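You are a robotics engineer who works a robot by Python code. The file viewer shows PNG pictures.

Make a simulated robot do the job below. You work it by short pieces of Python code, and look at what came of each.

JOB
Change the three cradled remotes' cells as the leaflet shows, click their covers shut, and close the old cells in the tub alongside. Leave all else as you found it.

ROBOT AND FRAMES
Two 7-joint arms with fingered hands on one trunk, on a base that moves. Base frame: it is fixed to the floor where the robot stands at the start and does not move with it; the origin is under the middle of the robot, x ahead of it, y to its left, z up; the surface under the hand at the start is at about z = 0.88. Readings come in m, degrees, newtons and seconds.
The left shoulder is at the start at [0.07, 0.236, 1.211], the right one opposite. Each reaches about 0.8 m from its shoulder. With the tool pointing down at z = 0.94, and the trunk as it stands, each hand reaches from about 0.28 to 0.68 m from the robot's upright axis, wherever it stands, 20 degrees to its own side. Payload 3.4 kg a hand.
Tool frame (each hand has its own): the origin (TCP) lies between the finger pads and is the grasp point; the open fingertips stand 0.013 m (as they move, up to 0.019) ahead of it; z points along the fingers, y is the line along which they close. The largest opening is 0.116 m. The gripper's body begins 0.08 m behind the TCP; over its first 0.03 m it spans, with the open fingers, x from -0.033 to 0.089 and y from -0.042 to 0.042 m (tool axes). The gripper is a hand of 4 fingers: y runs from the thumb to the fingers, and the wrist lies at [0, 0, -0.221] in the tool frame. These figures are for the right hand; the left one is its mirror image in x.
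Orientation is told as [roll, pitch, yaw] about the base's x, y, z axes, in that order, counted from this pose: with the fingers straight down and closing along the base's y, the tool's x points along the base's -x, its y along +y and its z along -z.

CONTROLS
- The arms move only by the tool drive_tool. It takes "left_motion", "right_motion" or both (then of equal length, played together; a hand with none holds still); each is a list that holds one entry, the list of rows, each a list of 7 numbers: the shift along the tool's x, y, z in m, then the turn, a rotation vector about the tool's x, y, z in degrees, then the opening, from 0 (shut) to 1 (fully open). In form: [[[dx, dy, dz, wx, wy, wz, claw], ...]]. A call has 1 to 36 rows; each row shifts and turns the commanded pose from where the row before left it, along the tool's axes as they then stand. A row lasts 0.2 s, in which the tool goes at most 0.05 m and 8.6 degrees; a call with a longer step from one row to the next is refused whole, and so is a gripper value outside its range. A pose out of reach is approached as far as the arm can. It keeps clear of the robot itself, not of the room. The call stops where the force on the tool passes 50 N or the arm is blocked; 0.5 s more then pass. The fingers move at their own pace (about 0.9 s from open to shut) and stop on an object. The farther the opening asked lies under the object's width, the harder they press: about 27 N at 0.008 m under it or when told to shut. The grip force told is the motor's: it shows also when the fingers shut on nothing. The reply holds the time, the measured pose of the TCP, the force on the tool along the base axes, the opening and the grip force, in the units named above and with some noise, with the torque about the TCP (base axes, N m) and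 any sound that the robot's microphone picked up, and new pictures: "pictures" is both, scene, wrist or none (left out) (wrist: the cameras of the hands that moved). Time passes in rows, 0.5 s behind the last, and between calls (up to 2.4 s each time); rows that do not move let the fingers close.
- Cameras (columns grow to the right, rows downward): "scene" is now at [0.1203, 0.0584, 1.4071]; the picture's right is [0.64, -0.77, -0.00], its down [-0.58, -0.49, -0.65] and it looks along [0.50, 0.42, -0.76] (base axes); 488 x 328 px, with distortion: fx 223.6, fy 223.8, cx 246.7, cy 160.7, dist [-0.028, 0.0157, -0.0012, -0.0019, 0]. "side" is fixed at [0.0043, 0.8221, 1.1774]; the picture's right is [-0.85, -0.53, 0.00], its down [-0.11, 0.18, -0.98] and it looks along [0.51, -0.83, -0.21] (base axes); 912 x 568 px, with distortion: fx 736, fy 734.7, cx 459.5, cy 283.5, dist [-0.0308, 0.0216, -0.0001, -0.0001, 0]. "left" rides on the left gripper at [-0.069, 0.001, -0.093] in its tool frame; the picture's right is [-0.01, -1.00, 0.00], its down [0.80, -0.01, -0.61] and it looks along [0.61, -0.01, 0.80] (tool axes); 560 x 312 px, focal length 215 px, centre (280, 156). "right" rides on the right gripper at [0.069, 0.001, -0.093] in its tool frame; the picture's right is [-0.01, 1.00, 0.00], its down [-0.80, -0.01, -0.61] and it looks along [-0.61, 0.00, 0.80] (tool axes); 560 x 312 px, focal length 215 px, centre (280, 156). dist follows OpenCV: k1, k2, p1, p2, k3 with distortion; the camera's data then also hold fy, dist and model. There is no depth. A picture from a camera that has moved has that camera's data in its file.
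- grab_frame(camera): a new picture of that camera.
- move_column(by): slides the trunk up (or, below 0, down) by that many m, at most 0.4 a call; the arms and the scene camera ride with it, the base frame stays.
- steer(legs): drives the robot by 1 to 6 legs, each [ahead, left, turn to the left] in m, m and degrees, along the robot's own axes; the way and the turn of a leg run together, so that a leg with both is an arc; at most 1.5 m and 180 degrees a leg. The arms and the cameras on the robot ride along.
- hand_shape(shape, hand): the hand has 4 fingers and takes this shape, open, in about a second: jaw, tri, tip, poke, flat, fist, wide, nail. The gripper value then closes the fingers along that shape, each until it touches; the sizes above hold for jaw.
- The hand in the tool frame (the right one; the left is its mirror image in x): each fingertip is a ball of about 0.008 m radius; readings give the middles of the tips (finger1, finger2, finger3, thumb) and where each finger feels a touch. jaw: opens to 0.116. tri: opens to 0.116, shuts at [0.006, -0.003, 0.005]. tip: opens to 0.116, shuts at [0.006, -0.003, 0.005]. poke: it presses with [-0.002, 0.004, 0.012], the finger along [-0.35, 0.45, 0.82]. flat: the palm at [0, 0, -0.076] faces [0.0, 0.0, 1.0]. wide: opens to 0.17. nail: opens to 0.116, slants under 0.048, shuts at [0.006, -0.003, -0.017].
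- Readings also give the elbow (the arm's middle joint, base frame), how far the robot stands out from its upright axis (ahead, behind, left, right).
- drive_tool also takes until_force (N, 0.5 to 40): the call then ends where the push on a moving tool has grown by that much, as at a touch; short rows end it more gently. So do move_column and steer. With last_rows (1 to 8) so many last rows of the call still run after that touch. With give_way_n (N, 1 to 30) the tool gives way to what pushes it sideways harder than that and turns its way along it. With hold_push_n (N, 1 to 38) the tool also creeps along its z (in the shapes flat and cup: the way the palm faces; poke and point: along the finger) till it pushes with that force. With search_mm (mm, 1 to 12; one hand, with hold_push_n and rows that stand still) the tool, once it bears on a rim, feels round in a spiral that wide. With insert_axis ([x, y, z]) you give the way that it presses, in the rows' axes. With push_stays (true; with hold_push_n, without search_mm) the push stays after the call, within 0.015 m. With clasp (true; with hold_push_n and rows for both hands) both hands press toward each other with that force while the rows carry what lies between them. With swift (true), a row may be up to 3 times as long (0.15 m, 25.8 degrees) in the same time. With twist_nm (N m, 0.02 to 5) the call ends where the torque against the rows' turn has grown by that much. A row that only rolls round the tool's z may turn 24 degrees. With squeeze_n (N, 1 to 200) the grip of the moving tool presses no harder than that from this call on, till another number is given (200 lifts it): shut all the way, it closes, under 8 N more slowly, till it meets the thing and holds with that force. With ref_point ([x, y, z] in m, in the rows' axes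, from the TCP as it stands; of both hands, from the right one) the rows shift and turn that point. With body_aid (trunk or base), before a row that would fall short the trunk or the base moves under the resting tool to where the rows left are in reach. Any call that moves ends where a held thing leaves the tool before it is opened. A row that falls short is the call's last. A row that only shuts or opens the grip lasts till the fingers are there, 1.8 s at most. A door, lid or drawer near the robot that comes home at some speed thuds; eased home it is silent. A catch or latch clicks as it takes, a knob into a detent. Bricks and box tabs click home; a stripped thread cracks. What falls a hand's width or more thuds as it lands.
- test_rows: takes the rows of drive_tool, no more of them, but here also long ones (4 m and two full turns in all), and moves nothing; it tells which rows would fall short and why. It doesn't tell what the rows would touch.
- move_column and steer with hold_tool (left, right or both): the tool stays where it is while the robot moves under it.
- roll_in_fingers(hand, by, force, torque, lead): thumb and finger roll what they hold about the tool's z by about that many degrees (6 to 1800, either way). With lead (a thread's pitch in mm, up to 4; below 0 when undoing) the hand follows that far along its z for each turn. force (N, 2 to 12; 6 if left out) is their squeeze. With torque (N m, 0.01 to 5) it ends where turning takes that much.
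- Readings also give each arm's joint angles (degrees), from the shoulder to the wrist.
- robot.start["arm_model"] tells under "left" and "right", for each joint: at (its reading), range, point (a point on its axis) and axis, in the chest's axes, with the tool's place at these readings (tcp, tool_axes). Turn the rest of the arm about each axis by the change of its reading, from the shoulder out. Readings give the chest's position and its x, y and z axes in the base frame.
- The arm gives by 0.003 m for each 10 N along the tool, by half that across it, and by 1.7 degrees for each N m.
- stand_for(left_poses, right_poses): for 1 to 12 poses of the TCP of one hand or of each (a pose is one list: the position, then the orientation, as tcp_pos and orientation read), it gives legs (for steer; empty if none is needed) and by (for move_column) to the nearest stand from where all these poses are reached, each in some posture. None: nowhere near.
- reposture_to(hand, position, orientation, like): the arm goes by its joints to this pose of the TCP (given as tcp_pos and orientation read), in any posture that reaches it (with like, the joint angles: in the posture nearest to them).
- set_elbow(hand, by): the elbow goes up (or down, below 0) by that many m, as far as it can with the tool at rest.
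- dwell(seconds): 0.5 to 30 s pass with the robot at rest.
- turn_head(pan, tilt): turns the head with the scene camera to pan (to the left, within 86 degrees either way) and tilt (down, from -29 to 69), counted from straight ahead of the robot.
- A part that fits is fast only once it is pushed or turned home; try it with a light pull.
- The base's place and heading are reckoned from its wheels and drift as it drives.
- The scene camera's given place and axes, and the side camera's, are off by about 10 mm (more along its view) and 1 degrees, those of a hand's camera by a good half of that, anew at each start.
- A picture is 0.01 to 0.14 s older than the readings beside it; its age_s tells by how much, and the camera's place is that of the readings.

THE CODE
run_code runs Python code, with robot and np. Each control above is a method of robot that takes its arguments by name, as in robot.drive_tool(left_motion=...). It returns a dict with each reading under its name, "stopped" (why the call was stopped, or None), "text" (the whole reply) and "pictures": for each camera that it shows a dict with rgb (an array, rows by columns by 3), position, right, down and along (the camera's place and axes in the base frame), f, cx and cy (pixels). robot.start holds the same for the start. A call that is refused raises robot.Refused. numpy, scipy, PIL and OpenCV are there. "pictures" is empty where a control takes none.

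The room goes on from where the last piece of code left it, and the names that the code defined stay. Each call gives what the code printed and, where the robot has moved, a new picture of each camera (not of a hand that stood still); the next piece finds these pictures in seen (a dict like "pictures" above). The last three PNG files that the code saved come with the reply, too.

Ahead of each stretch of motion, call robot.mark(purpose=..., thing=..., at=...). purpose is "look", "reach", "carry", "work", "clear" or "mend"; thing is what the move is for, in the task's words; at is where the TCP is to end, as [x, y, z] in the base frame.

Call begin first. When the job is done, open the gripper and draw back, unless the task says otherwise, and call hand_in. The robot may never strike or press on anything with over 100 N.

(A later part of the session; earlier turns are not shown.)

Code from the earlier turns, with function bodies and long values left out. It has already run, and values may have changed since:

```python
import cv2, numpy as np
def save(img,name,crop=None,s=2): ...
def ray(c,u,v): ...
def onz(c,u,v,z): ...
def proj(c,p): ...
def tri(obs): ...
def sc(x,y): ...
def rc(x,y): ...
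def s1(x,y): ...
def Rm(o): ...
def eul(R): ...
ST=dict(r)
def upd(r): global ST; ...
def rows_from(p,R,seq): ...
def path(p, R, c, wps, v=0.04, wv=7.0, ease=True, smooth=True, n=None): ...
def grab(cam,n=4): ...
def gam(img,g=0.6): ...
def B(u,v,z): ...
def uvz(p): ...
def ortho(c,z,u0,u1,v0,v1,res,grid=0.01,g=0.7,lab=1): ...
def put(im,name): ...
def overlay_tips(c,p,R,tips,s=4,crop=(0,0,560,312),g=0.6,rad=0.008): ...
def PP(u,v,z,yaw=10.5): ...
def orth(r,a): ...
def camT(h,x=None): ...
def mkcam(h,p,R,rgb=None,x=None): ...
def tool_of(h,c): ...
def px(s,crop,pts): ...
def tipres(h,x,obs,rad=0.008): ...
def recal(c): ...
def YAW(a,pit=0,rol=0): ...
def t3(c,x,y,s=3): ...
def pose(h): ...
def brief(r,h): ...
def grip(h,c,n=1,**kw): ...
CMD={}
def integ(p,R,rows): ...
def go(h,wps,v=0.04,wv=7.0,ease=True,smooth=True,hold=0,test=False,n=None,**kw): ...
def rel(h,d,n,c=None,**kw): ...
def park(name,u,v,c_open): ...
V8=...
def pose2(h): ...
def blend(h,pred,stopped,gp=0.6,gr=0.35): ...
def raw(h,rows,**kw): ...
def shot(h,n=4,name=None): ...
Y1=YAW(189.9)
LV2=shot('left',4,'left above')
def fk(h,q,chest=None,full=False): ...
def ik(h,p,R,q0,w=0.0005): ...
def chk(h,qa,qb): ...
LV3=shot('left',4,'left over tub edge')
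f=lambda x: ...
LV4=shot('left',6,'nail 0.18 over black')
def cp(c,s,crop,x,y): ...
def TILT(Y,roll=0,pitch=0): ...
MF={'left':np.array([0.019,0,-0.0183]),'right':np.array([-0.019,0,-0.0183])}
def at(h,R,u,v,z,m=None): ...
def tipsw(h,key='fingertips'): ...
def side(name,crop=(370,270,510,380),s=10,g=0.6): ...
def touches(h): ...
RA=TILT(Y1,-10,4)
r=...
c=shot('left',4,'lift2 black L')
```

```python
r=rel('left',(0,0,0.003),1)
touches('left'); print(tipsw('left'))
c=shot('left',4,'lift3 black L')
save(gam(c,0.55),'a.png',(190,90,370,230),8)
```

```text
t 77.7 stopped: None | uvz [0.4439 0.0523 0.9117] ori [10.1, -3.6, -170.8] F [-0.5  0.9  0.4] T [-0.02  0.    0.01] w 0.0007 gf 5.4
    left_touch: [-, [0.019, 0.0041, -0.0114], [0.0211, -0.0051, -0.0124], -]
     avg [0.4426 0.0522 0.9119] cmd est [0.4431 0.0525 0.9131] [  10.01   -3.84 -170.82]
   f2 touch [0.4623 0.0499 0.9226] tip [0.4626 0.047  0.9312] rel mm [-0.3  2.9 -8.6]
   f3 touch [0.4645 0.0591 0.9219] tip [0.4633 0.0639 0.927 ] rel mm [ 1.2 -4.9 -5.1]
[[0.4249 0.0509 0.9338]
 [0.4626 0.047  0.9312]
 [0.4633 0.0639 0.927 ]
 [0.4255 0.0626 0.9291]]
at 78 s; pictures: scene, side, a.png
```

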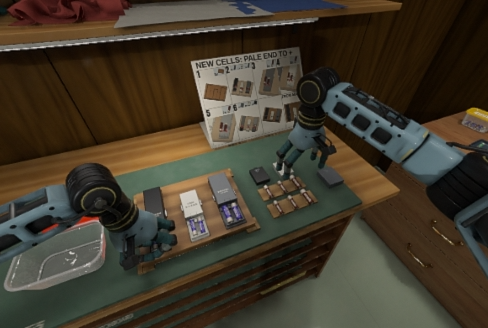

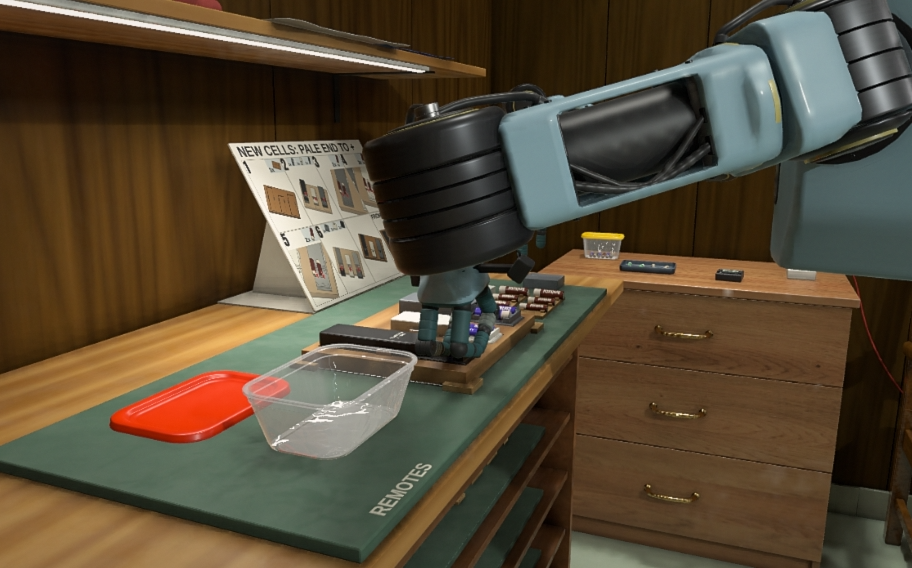

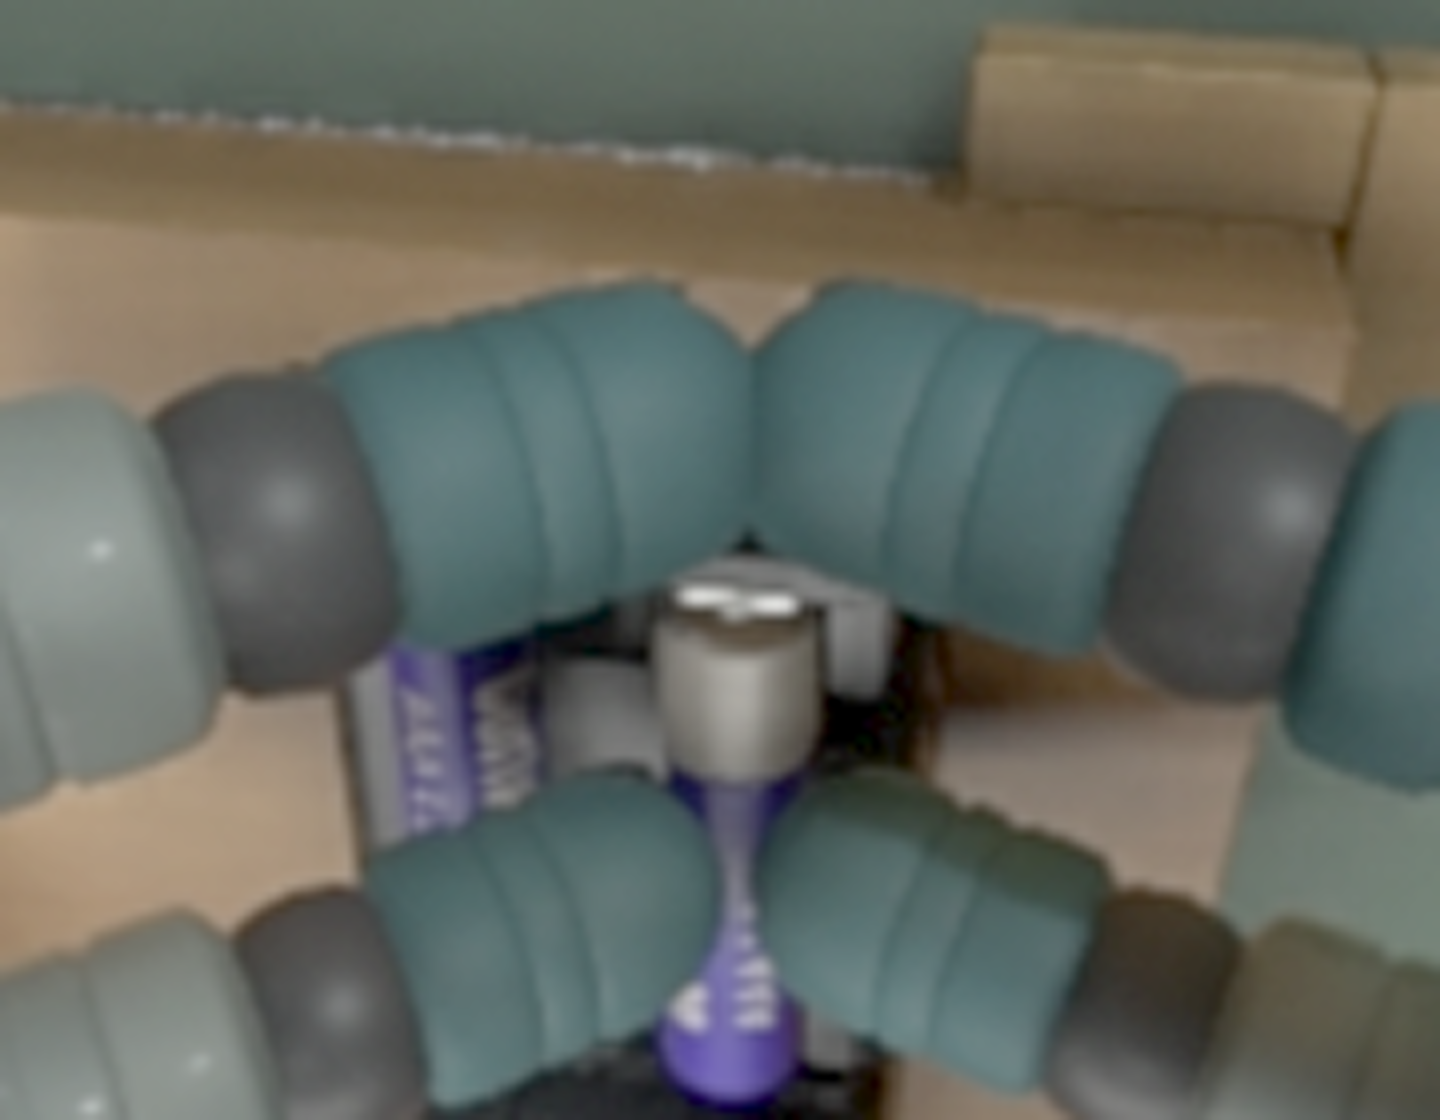

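```python
MN={'left':np.array([-0.019,0,-0.0175]),'right':np.array([0.019,0,-0.0175])}
RB2=TILT(Y1,-10,-30)
robot.mark(purpose='mend',thing='old cell, black remote left',at=at('left',RB2,0.4645,0.056,0.9235,MN['left']).tolist())
w=[(at('left',RA,0.4635,0.056,0.942),RA,0.085,0.008),(at('left',RB2,0.4645,0.0562,0.938,MN['left']),RB2,0.085)]
go('left',w,wv=6,test=True)
r=go('left',w,wv=6)
print(tipsw('left'))
c=shot('left',4,'thumb pair over black L')
save(gam(c,0.55),'a.png',(190,90,370,230),8)
put(ortho(c,0.921,0.425,0.515,0.0,0.1,0.0001,grid=0.005,lab=2,g=0.55),'b.png')
s=side('c.png')
```

```text
9 rows every row is in reach
left fingertips at the last pose, as now bent (base frame): [[0.448, 0.129, 0.94], [0.48, 0.136, 0.959], [0.478, 0.153, 0.956], [0.446, 0.142, 0.937]]
t 80.0 stopped: None | uvz [0.4902 0.0548 0.9319] ori [11.5, 29.4, -164.4] F [ 0.4 -0.1  0. ] T [ 0.    0.01 -0.05] w 0.0096 gf 0.1
     avg [0.4895 0.0551 0.932 ] cmd est [0.4896 0.0552 0.9323] [  11.48   29.46 -164.42]
[[0.4649 0.0436 0.9393]
 [0.4965 0.0467 0.9583]
 [0.4981 0.0729 0.9541]
 [0.4651 0.0683 0.9348]]
at 80 s; pictures: scene, left, side, a.png, b.png, c.png
```

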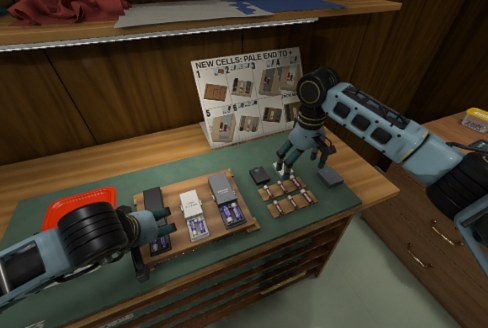

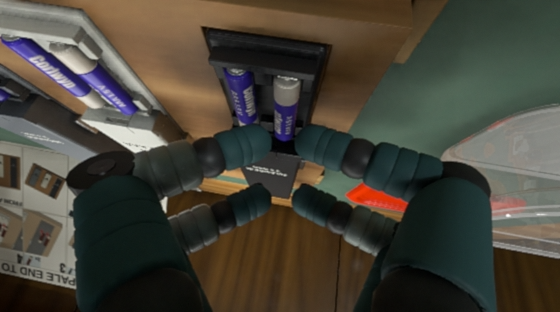

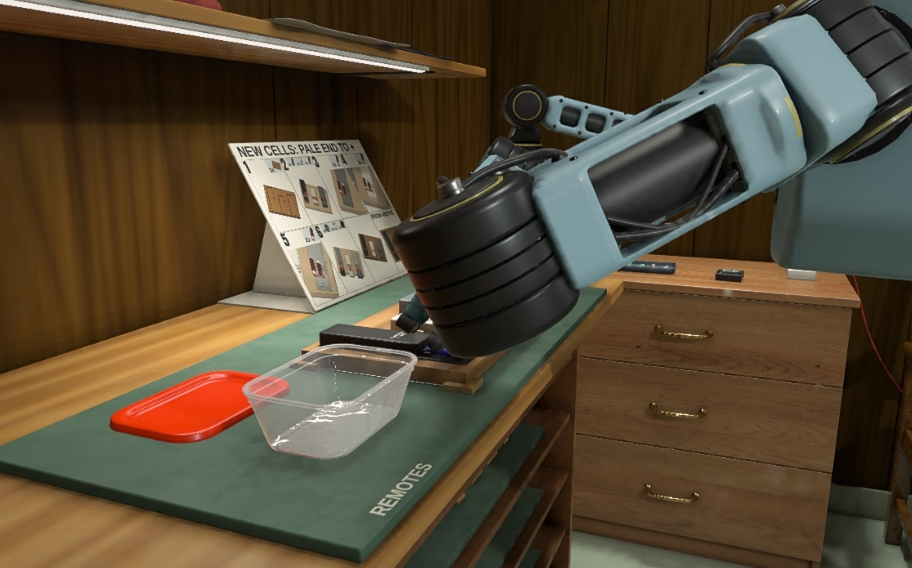

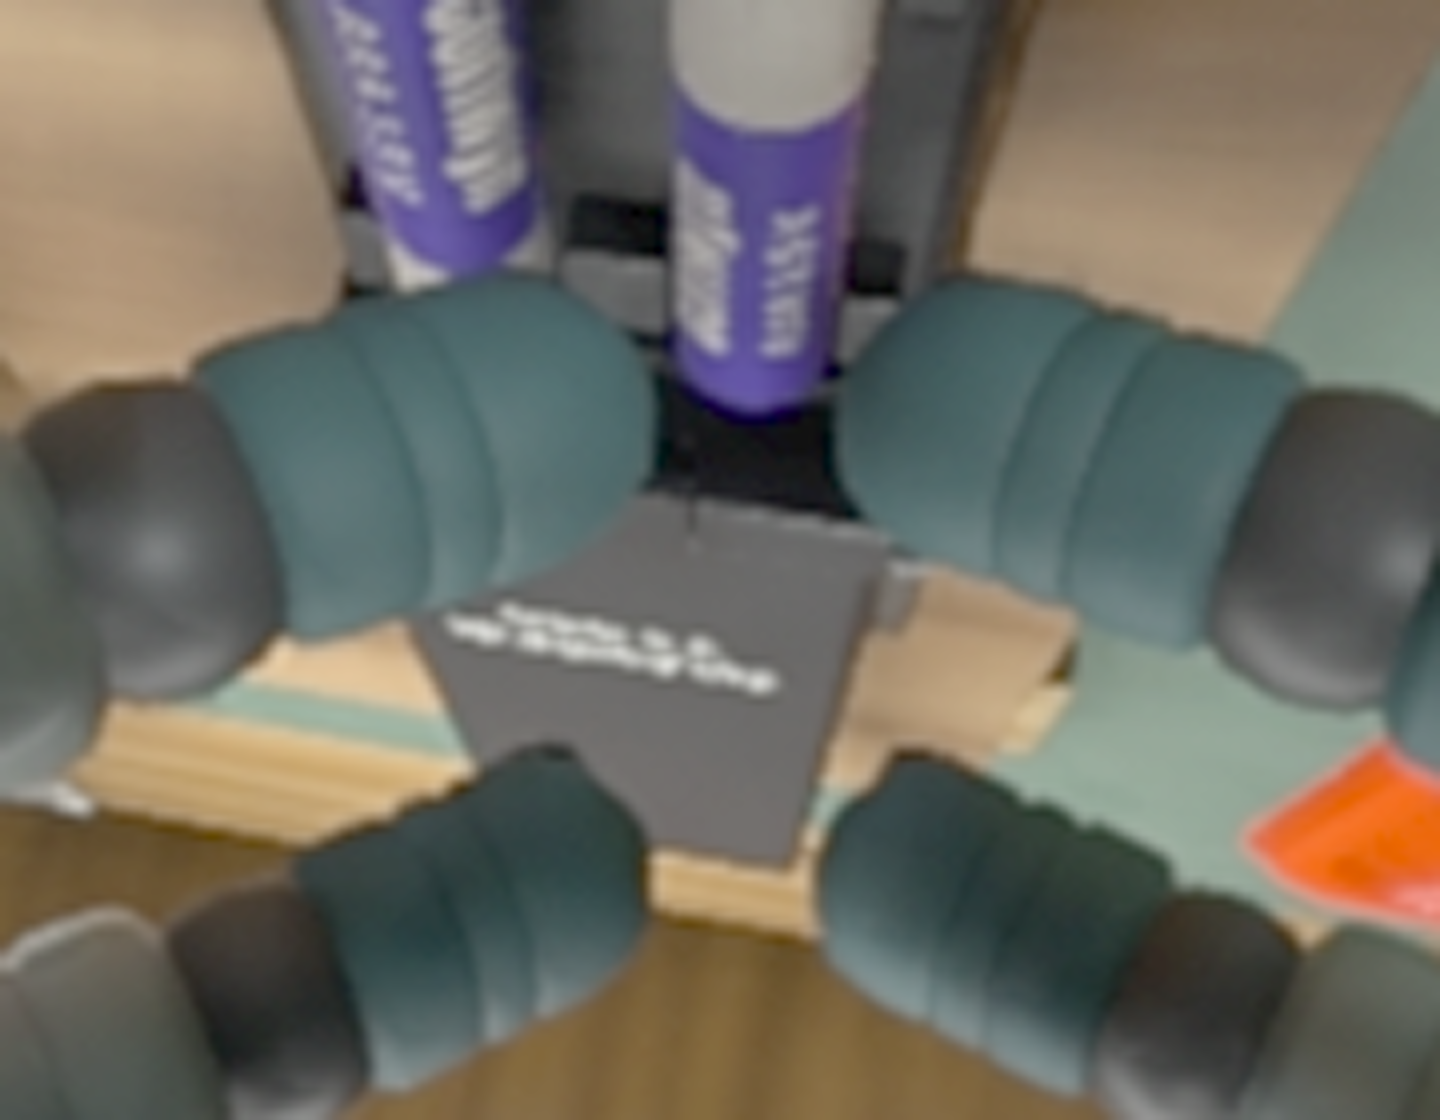

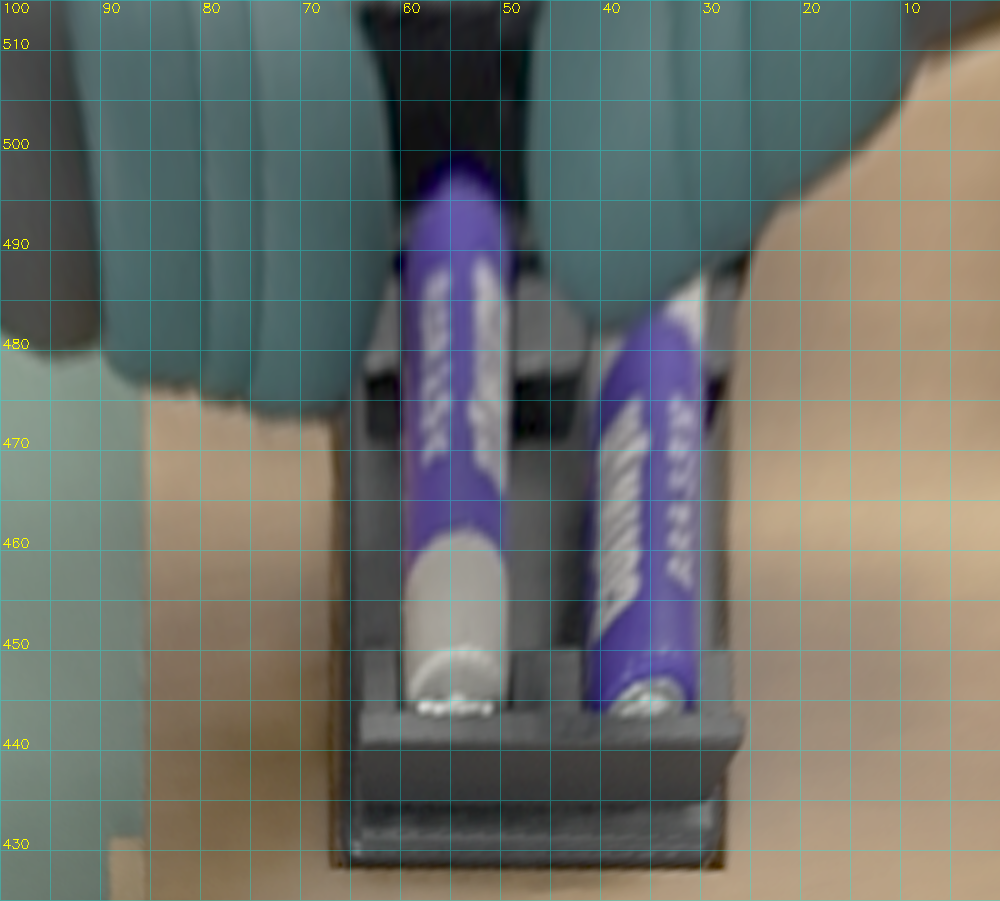

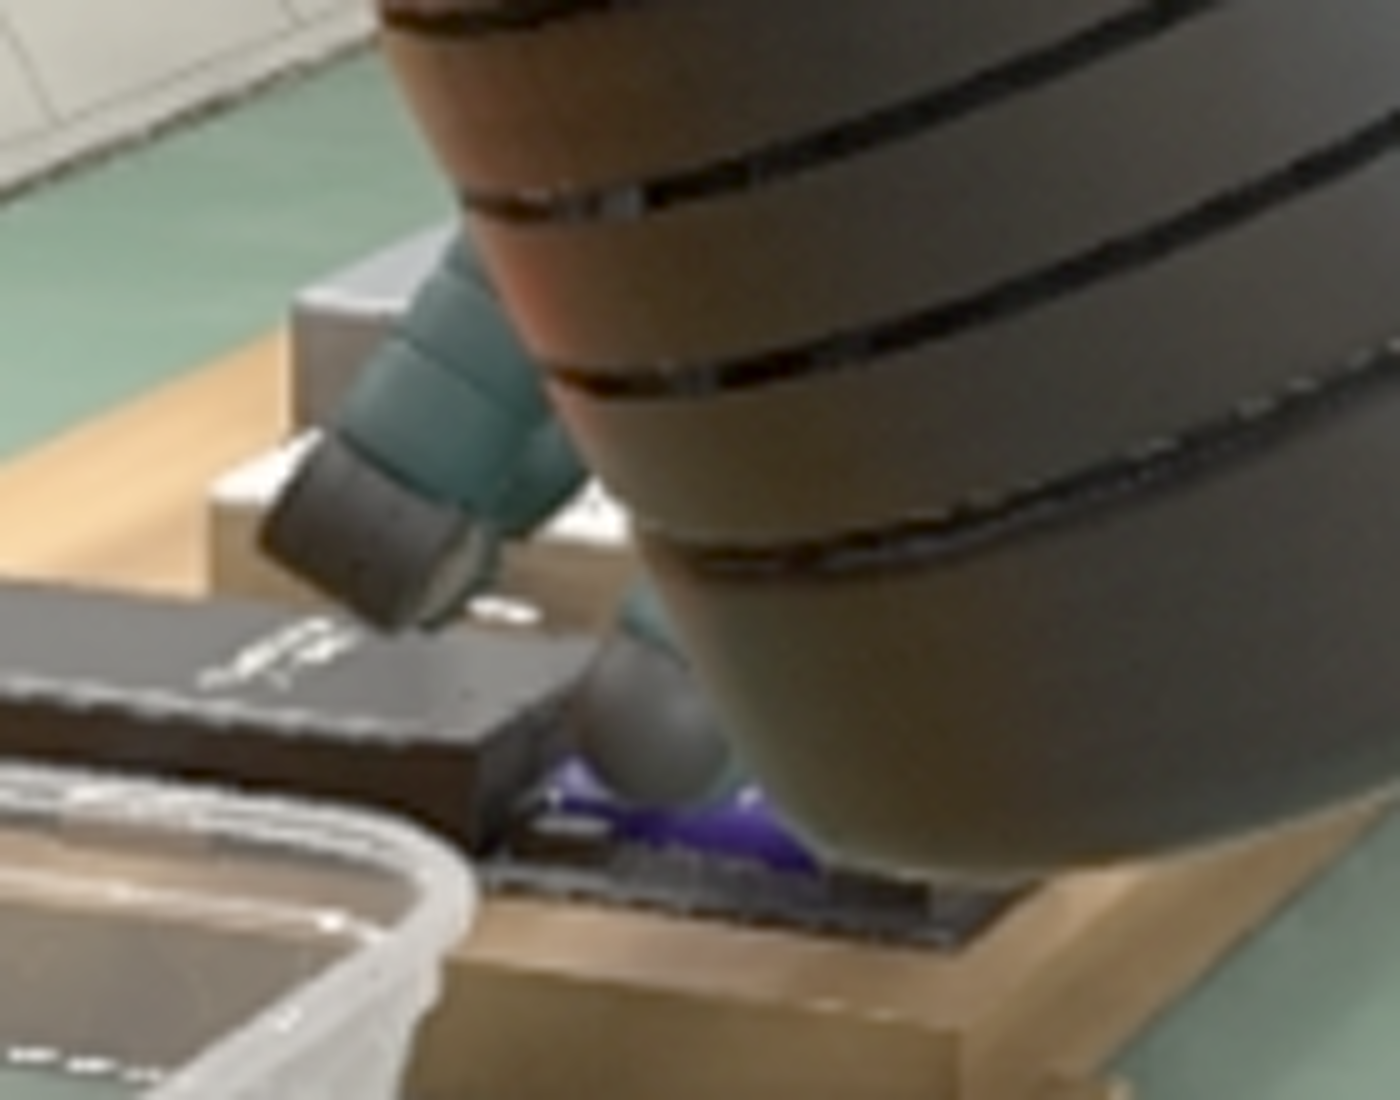

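```python
print(ST['left_elbow'],ST['left_joint angles'])
r=go('left',[(at('left',RB2,0.4645,0.0558,0.9225,MN['left']),RB2,0.085)],n=5,ease=True,hold=1)
touches('left'); print(tipsw('left'))
r=grip('left',0.0,n=2,squeeze_n=22)
touches('left'); print(tipsw('left'))
c=shot('left',4,'thumb pinch black L')
save(gam(c,0.55),'a.png',(190,60,370,200),8)
```

```text
[0.2293, 0.4285, 1.0939] [50.7, 49.9, -66.7, 127.2, -142.5, 83.4, 172.6]
t 81.8 stopped: None | uvz [0.4897 0.056  0.9192] ori [11.4, 29.4, -164.6] F [1.8 2.3 9.9] T [-0.02  0.23 -0.1 ] w 0.0099 gf 0.1
    left_touch: [[-0.0226, 0.0147, -0.0134], -, -, [-0.0242, -0.0088, -0.0108]]
     avg [0.4896 0.0562 0.9192] cmd est [0.4897 0.0548 0.9169] [  11.51   29.5  -164.37]
   f1 touch [0.4633 0.0419 0.9221] tip [0.4636 0.0452 0.9281] rel mm [-0.2 -3.3 -6. ]
   th touch [0.4633 0.0645 0.915 ] tip [0.4641 0.0699 0.923 ] rel mm [-0.9 -5.4 -8. ]
[[0.4636 0.0452 0.9281]
 [0.4966 0.0478 0.9454]
 [0.4983 0.074  0.9413]
 [0.4641 0.0699 0.923 ]]
t 82.9 stopped: None | uvz [0.4894 0.0554 0.9187] ori [11.4, 29.4, -164.5] F [1.7 1.2 6.3] T [-0.01  0.21 -0.02] w 0.0029 gf 5.6
    left_touch: [[-0.0205, 0.0098, -0.0164], -, -, [-0.02, -0.0028, -0.0154]]
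     avg [0.4897 0.0559 0.9185] cmd est [0.4897 0.0548 0.9169] [  11.51   29.5  -164.37]
   f1 touch [0.4638 0.047  0.9242] tip [0.4636 0.0462 0.9286] rel mm [ 0.2  0.8 -4.5]
   th touch [0.4647 0.0593 0.9214] tip [0.464  0.0659 0.924 ] rel mm [ 0.7 -6.7 -2.6]
[[0.4636 0.0462 0.9286]
 [0.4967 0.0535 0.944 ]
 [0.4964 0.0661 0.9435]
 [0.464  0.0659 0.924 ]]
at 83 s; pictures: scene, left, side, a.png
```

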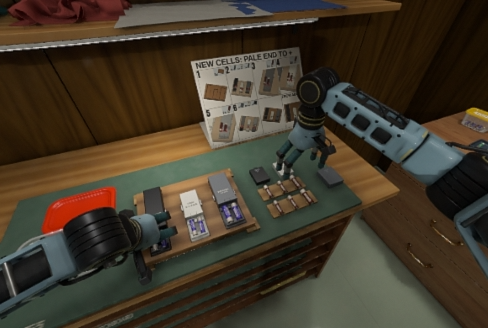

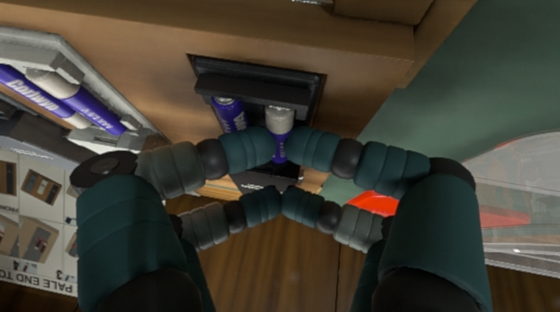

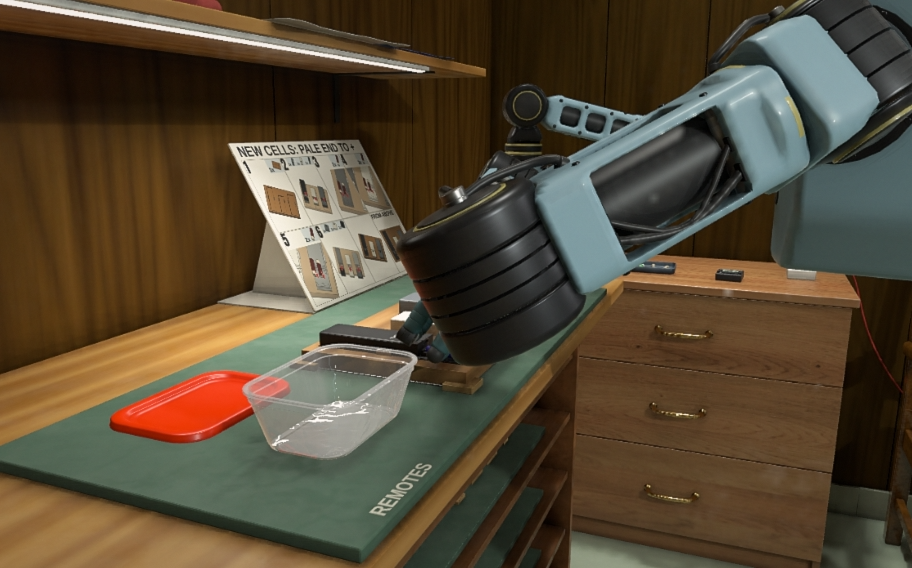

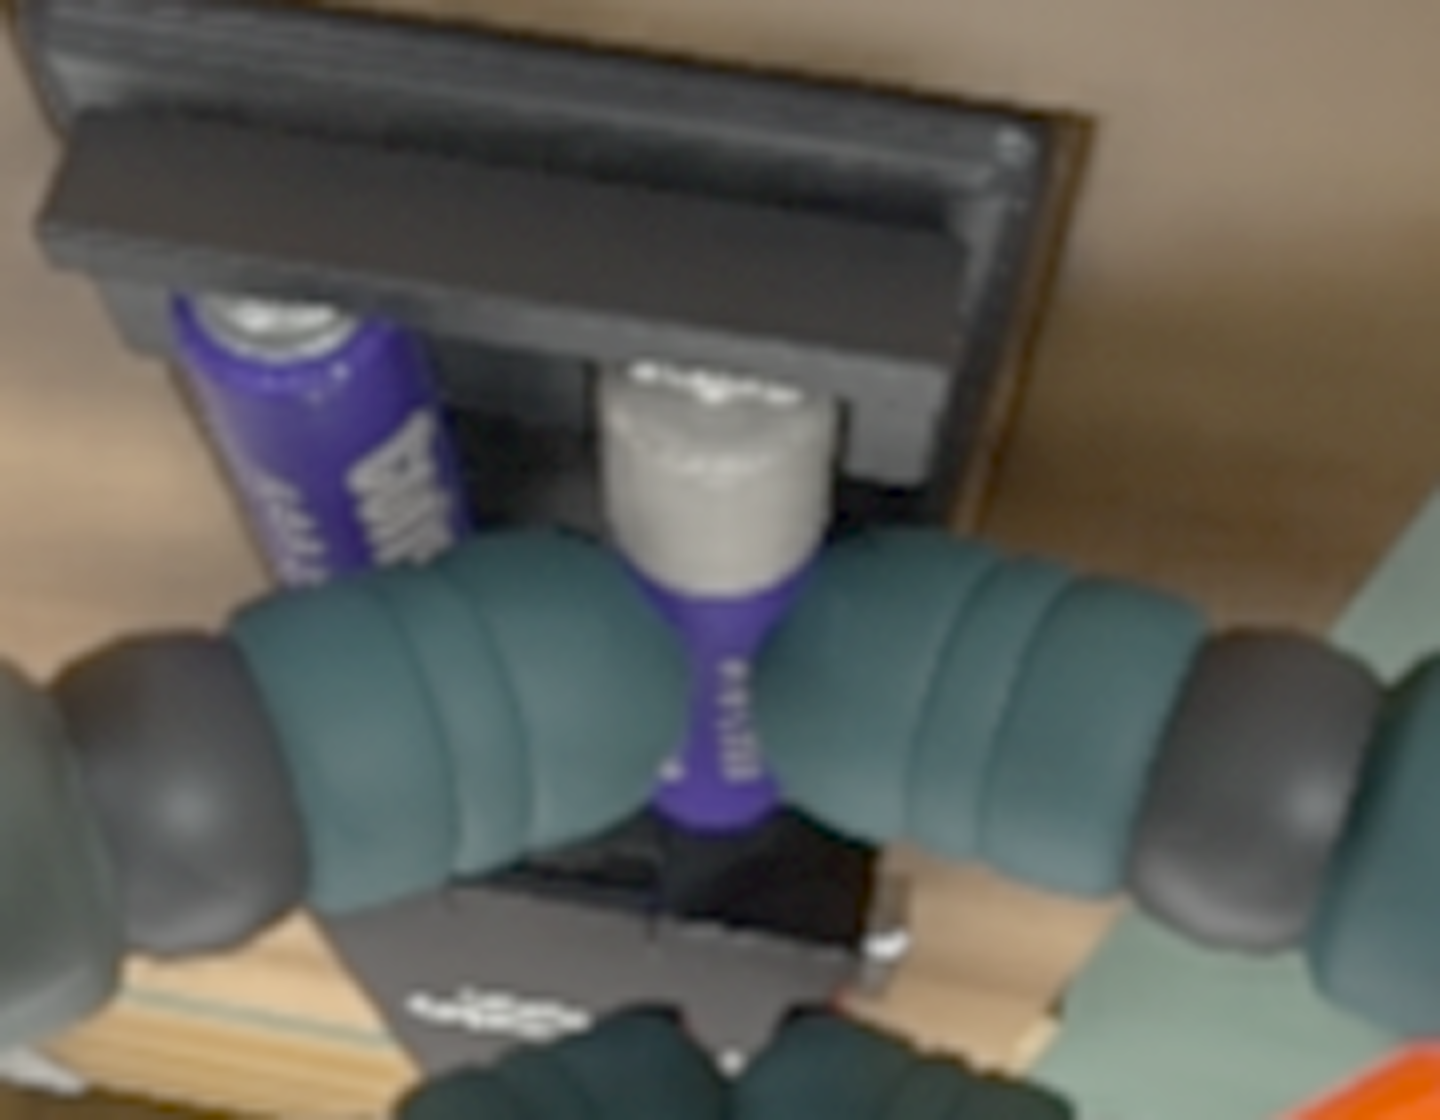

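```python
robot.mark(purpose='work',thing='old cell, black remote left',at=at('left',RB2,0.4645,0.0558,0.95,MN['left']).tolist())
for dz in (0.004,0.002,0.002,0.002):
    p,R=CMD['left']; s=R.T@B(0,0,dz)
    r=raw('left',[[*s/2,0,0,0,0]]*2+[[0,0,0,0,0,0,0]]*2)
    touches('left'); print([l for l in r['text'].split('\n') if 'mean' in l])
    if 'pop' in r['text'] or r['stopped'] or tipsw('left')[0,2]>0.9325: break
c=shot('left',4,'thumb lift black L')
save(gam(c,0.55),'a.png',(190,60,370,200),8)
```

```text
t 84.1 stopped: None | uvz [0.4894 0.0561 0.9213] ori [11.4, 29.5, -164.5] F [-0.7  0.6  1.4] T [0.05 0.05 0.  ] w 0.0008 gf 5.0
    left_touch: [[-0.0206, 0.0052, -0.0148], -, -, [-0.0192, -0.002, -0.0151]]
     avg [0.4894 0.0558 0.9208] cmd est [0.4896 0.0552 0.9209] [  11.47   29.49 -164.4 ]
   f1 touch [0.4641 0.0511 0.9242] tip [0.4647 0.0475 0.9285] rel mm [-0.6  3.6 -4.3]
   th touch [0.4652 0.0583 0.9239] tip [0.4645 0.0645 0.9256] rel mm [ 0.7 -6.2 -1.7]
['left_mean force: [-0.38, 0.67, 1.39]', 'right_mean force: [0.14, 0.04, 0.48]']
t 85.5 stopped: None | uvz [0.4883 0.0554 0.9224] ori [11.5, 29.7, -164.6] F [-1.2  2.   0.1] T [-0.01  0.03 -0.1 ] w 0.0 gf 10.6
    left_touch: [[-0.0221, 0.006, -0.0111], -, -, [-0.0205, -0.0024, -0.0102]]
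     avg [0.4888 0.0557 0.9223] cmd est [0.4893 0.0554 0.9226] [  11.47   29.51 -164.45]
   f1 touch [0.4641 0.0496 0.9219] tip [0.4641 0.0474 0.9299] rel mm [-0.   2.1 -8. ]
   th touch [0.466  0.0578 0.9204] tip [0.4637 0.064  0.9264] rel mm [ 2.3 -6.1 -6. ]
['left_mean force: [-1.73, 1.98, -0.47]', 'right_mean force: [0.28, -0.08, 0.09]']
t 87.0 stopped: None | uvz [0.4883 0.0551 0.9228] ori [11.4, 29.7, -164.6] F [-2.4  3.8 -3.4] T [ 0.03  0.   -0.04] w 0.0 gf 22.2
    left_touch: [[-0.0217, 0.0061, -0.0101], -, -, [-0.0195, -0.0038, -0.01]]
     avg [0.4889 0.0554 0.9227] cmd est [0.4893 0.0554 0.9246] [  11.47   29.51 -164.45]
   f1 touch [0.465  0.049  0.9216] tip [0.4634 0.0472 0.9294] rel mm [ 1.6  1.8 -7.7]
   th touch [0.467  0.059  0.9209] tip [0.4631 0.0631 0.9277] rel mm [ 3.9 -4.1 -6.7]
['left_mean force: [-2.64, 2.51, -3.0]', 'right_mean force: [0.11, 0.04, -0.03]']
t 87.9 stopped: None | uvz [0.4888 0.0553 0.927 ] ori [11.5, 29.8, -164.6] F [ 1.   2.1 -1.2] T [-0.01 -0.02 -0.08] w 0.0 gf 21.9
    left_touch: [[-0.0224, 0.0067, -0.0092], -, -, [-0.021, -0.0045, -0.0095]]
    heard: pop
     avg [0.4891 0.0552 0.9271] cmd est [0.4893 0.0554 0.9266] [  11.47   29.51 -164.45]
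   f1 touch [0.465  0.0481 0.925 ] tip [0.4636 0.046  0.9343] rel mm [ 1.5  2.1 -9.4]
   th touch [0.4661 0.0593 0.924 ] tip [0.4643 0.0633 0.931 ] rel mm [ 1.9 -4.  -7. ]
['left_mean force: [-0.46, 2.3, -2.54]', 'right_mean force: [-0.67, 0.07, -0.68]']
at 88 s; pictures: scene, left, side, a.png
```

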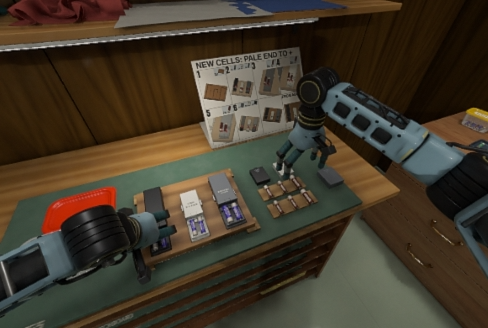

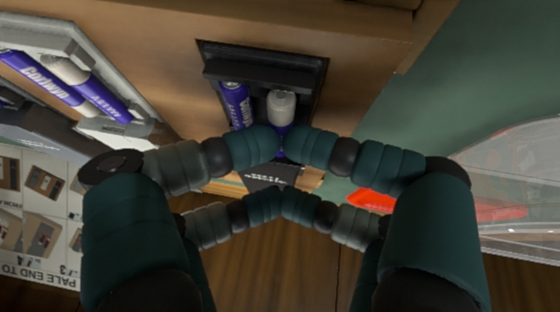

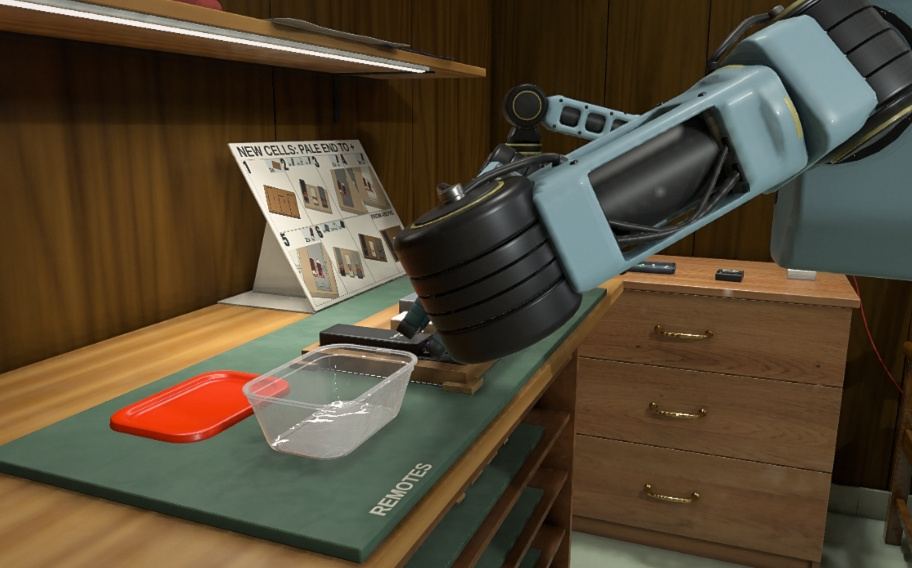

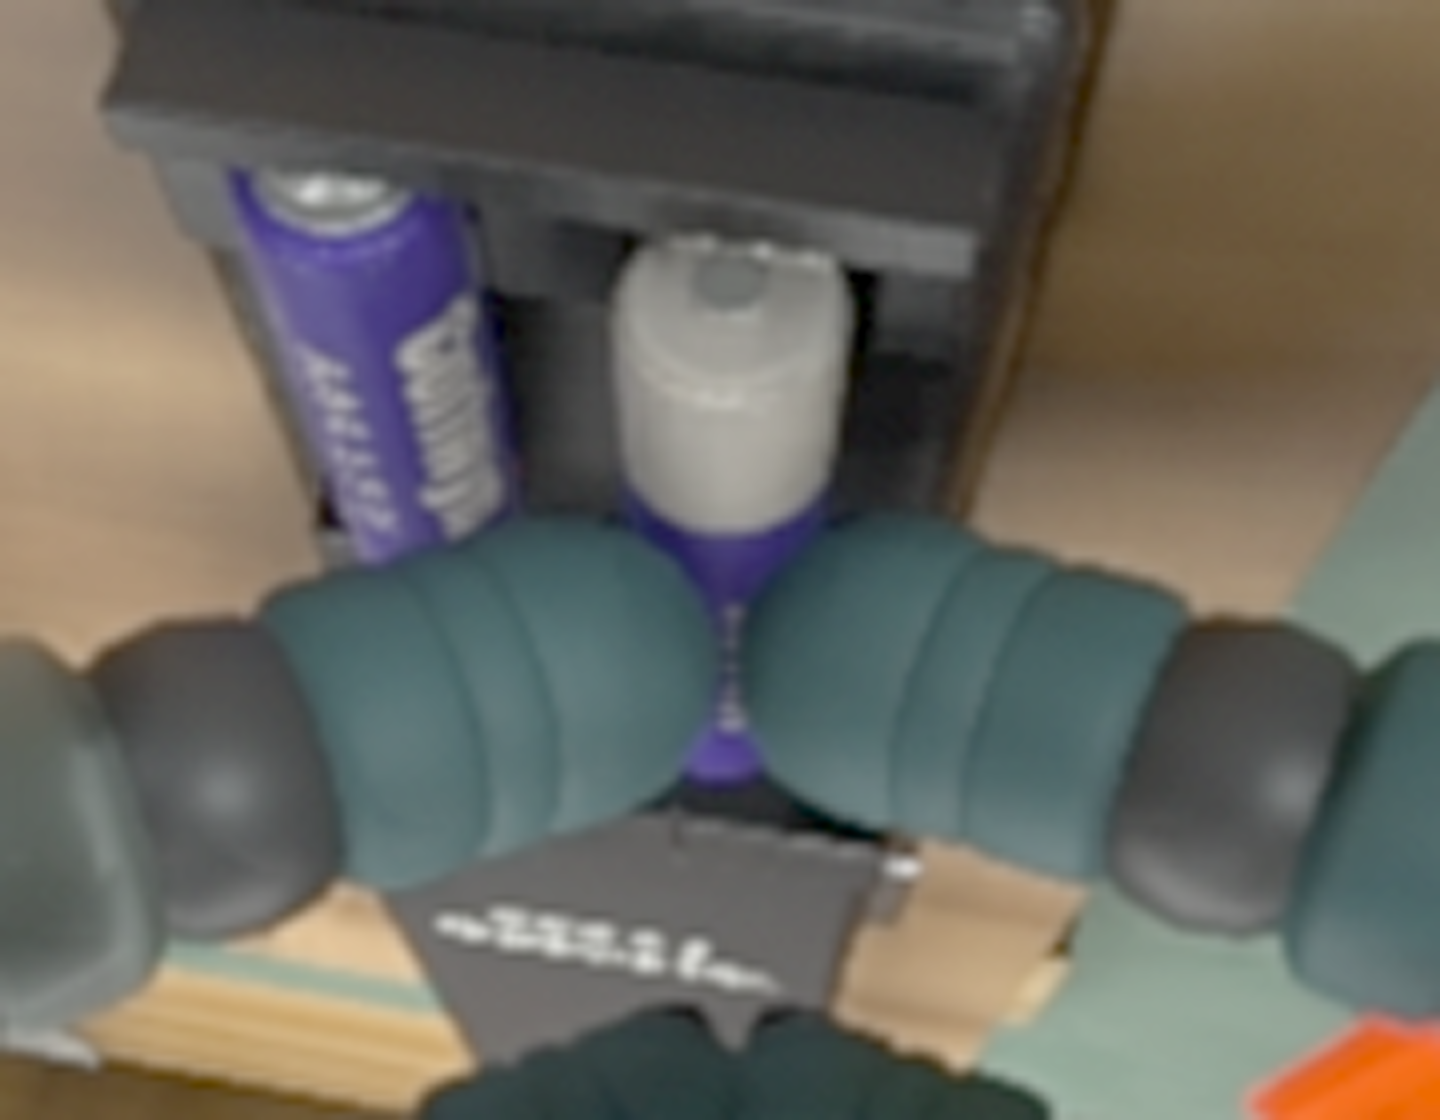

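```python
robot.mark(purpose='carry',thing='old cell, black remote left',at=B(0.51,0.245,0.90).tolist())
r=rel('left',(0,0.0005,0.016),4,squeeze_n=14)
touches('left')
c=shot('left',4,'black L out')
save(gam(c,0.55),'a.png',(190,40,370,180),8)
# tub rim from two left views
for z in (0.945,0.955):
    pass
im=np.vstack([ortho(x,0.95,0.43,0.61,0.14,0.37,0.0003,grid=0.01,lab=2,g=0.9) for x in (LV2,LV3)])
im2=np.vstack([ortho(x,0.95,0.43,0.61,0.14,0.37,0.0003,grid=0.01,lab=2,g=0.9) for x in (LV4,V8)])
put(np.hstack([im,im2]),'b.png')
```

```text
t 89.3 stopped: None | uvz [0.4899 0.0542 0.9415] ori [11.5, 29.7, -164.5] F [-0.1 -0.7  0. ] T [-0.01 -0.01  0.01] w 0.0 gf 6.7
    left_touch: [[-0.0217, 0.0077, -0.0117], -, -, [-0.0219, -0.0034, -0.0117]]
     avg [0.4895 0.0547 0.9413] cmd est [0.4894 0.0554 0.9421] [  11.45   29.53 -164.47]
   f1 touch [0.4648 0.047  0.9419] tip [0.4641 0.0455 0.9486] rel mm [ 0.8  1.6 -6.7]
   th touch [0.4647 0.0579 0.9399] tip [0.4643 0.0615 0.9465] rel mm [ 0.4 -3.6 -6.6]
at 89 s; pictures: scene, left, side, a.png, b.png
```

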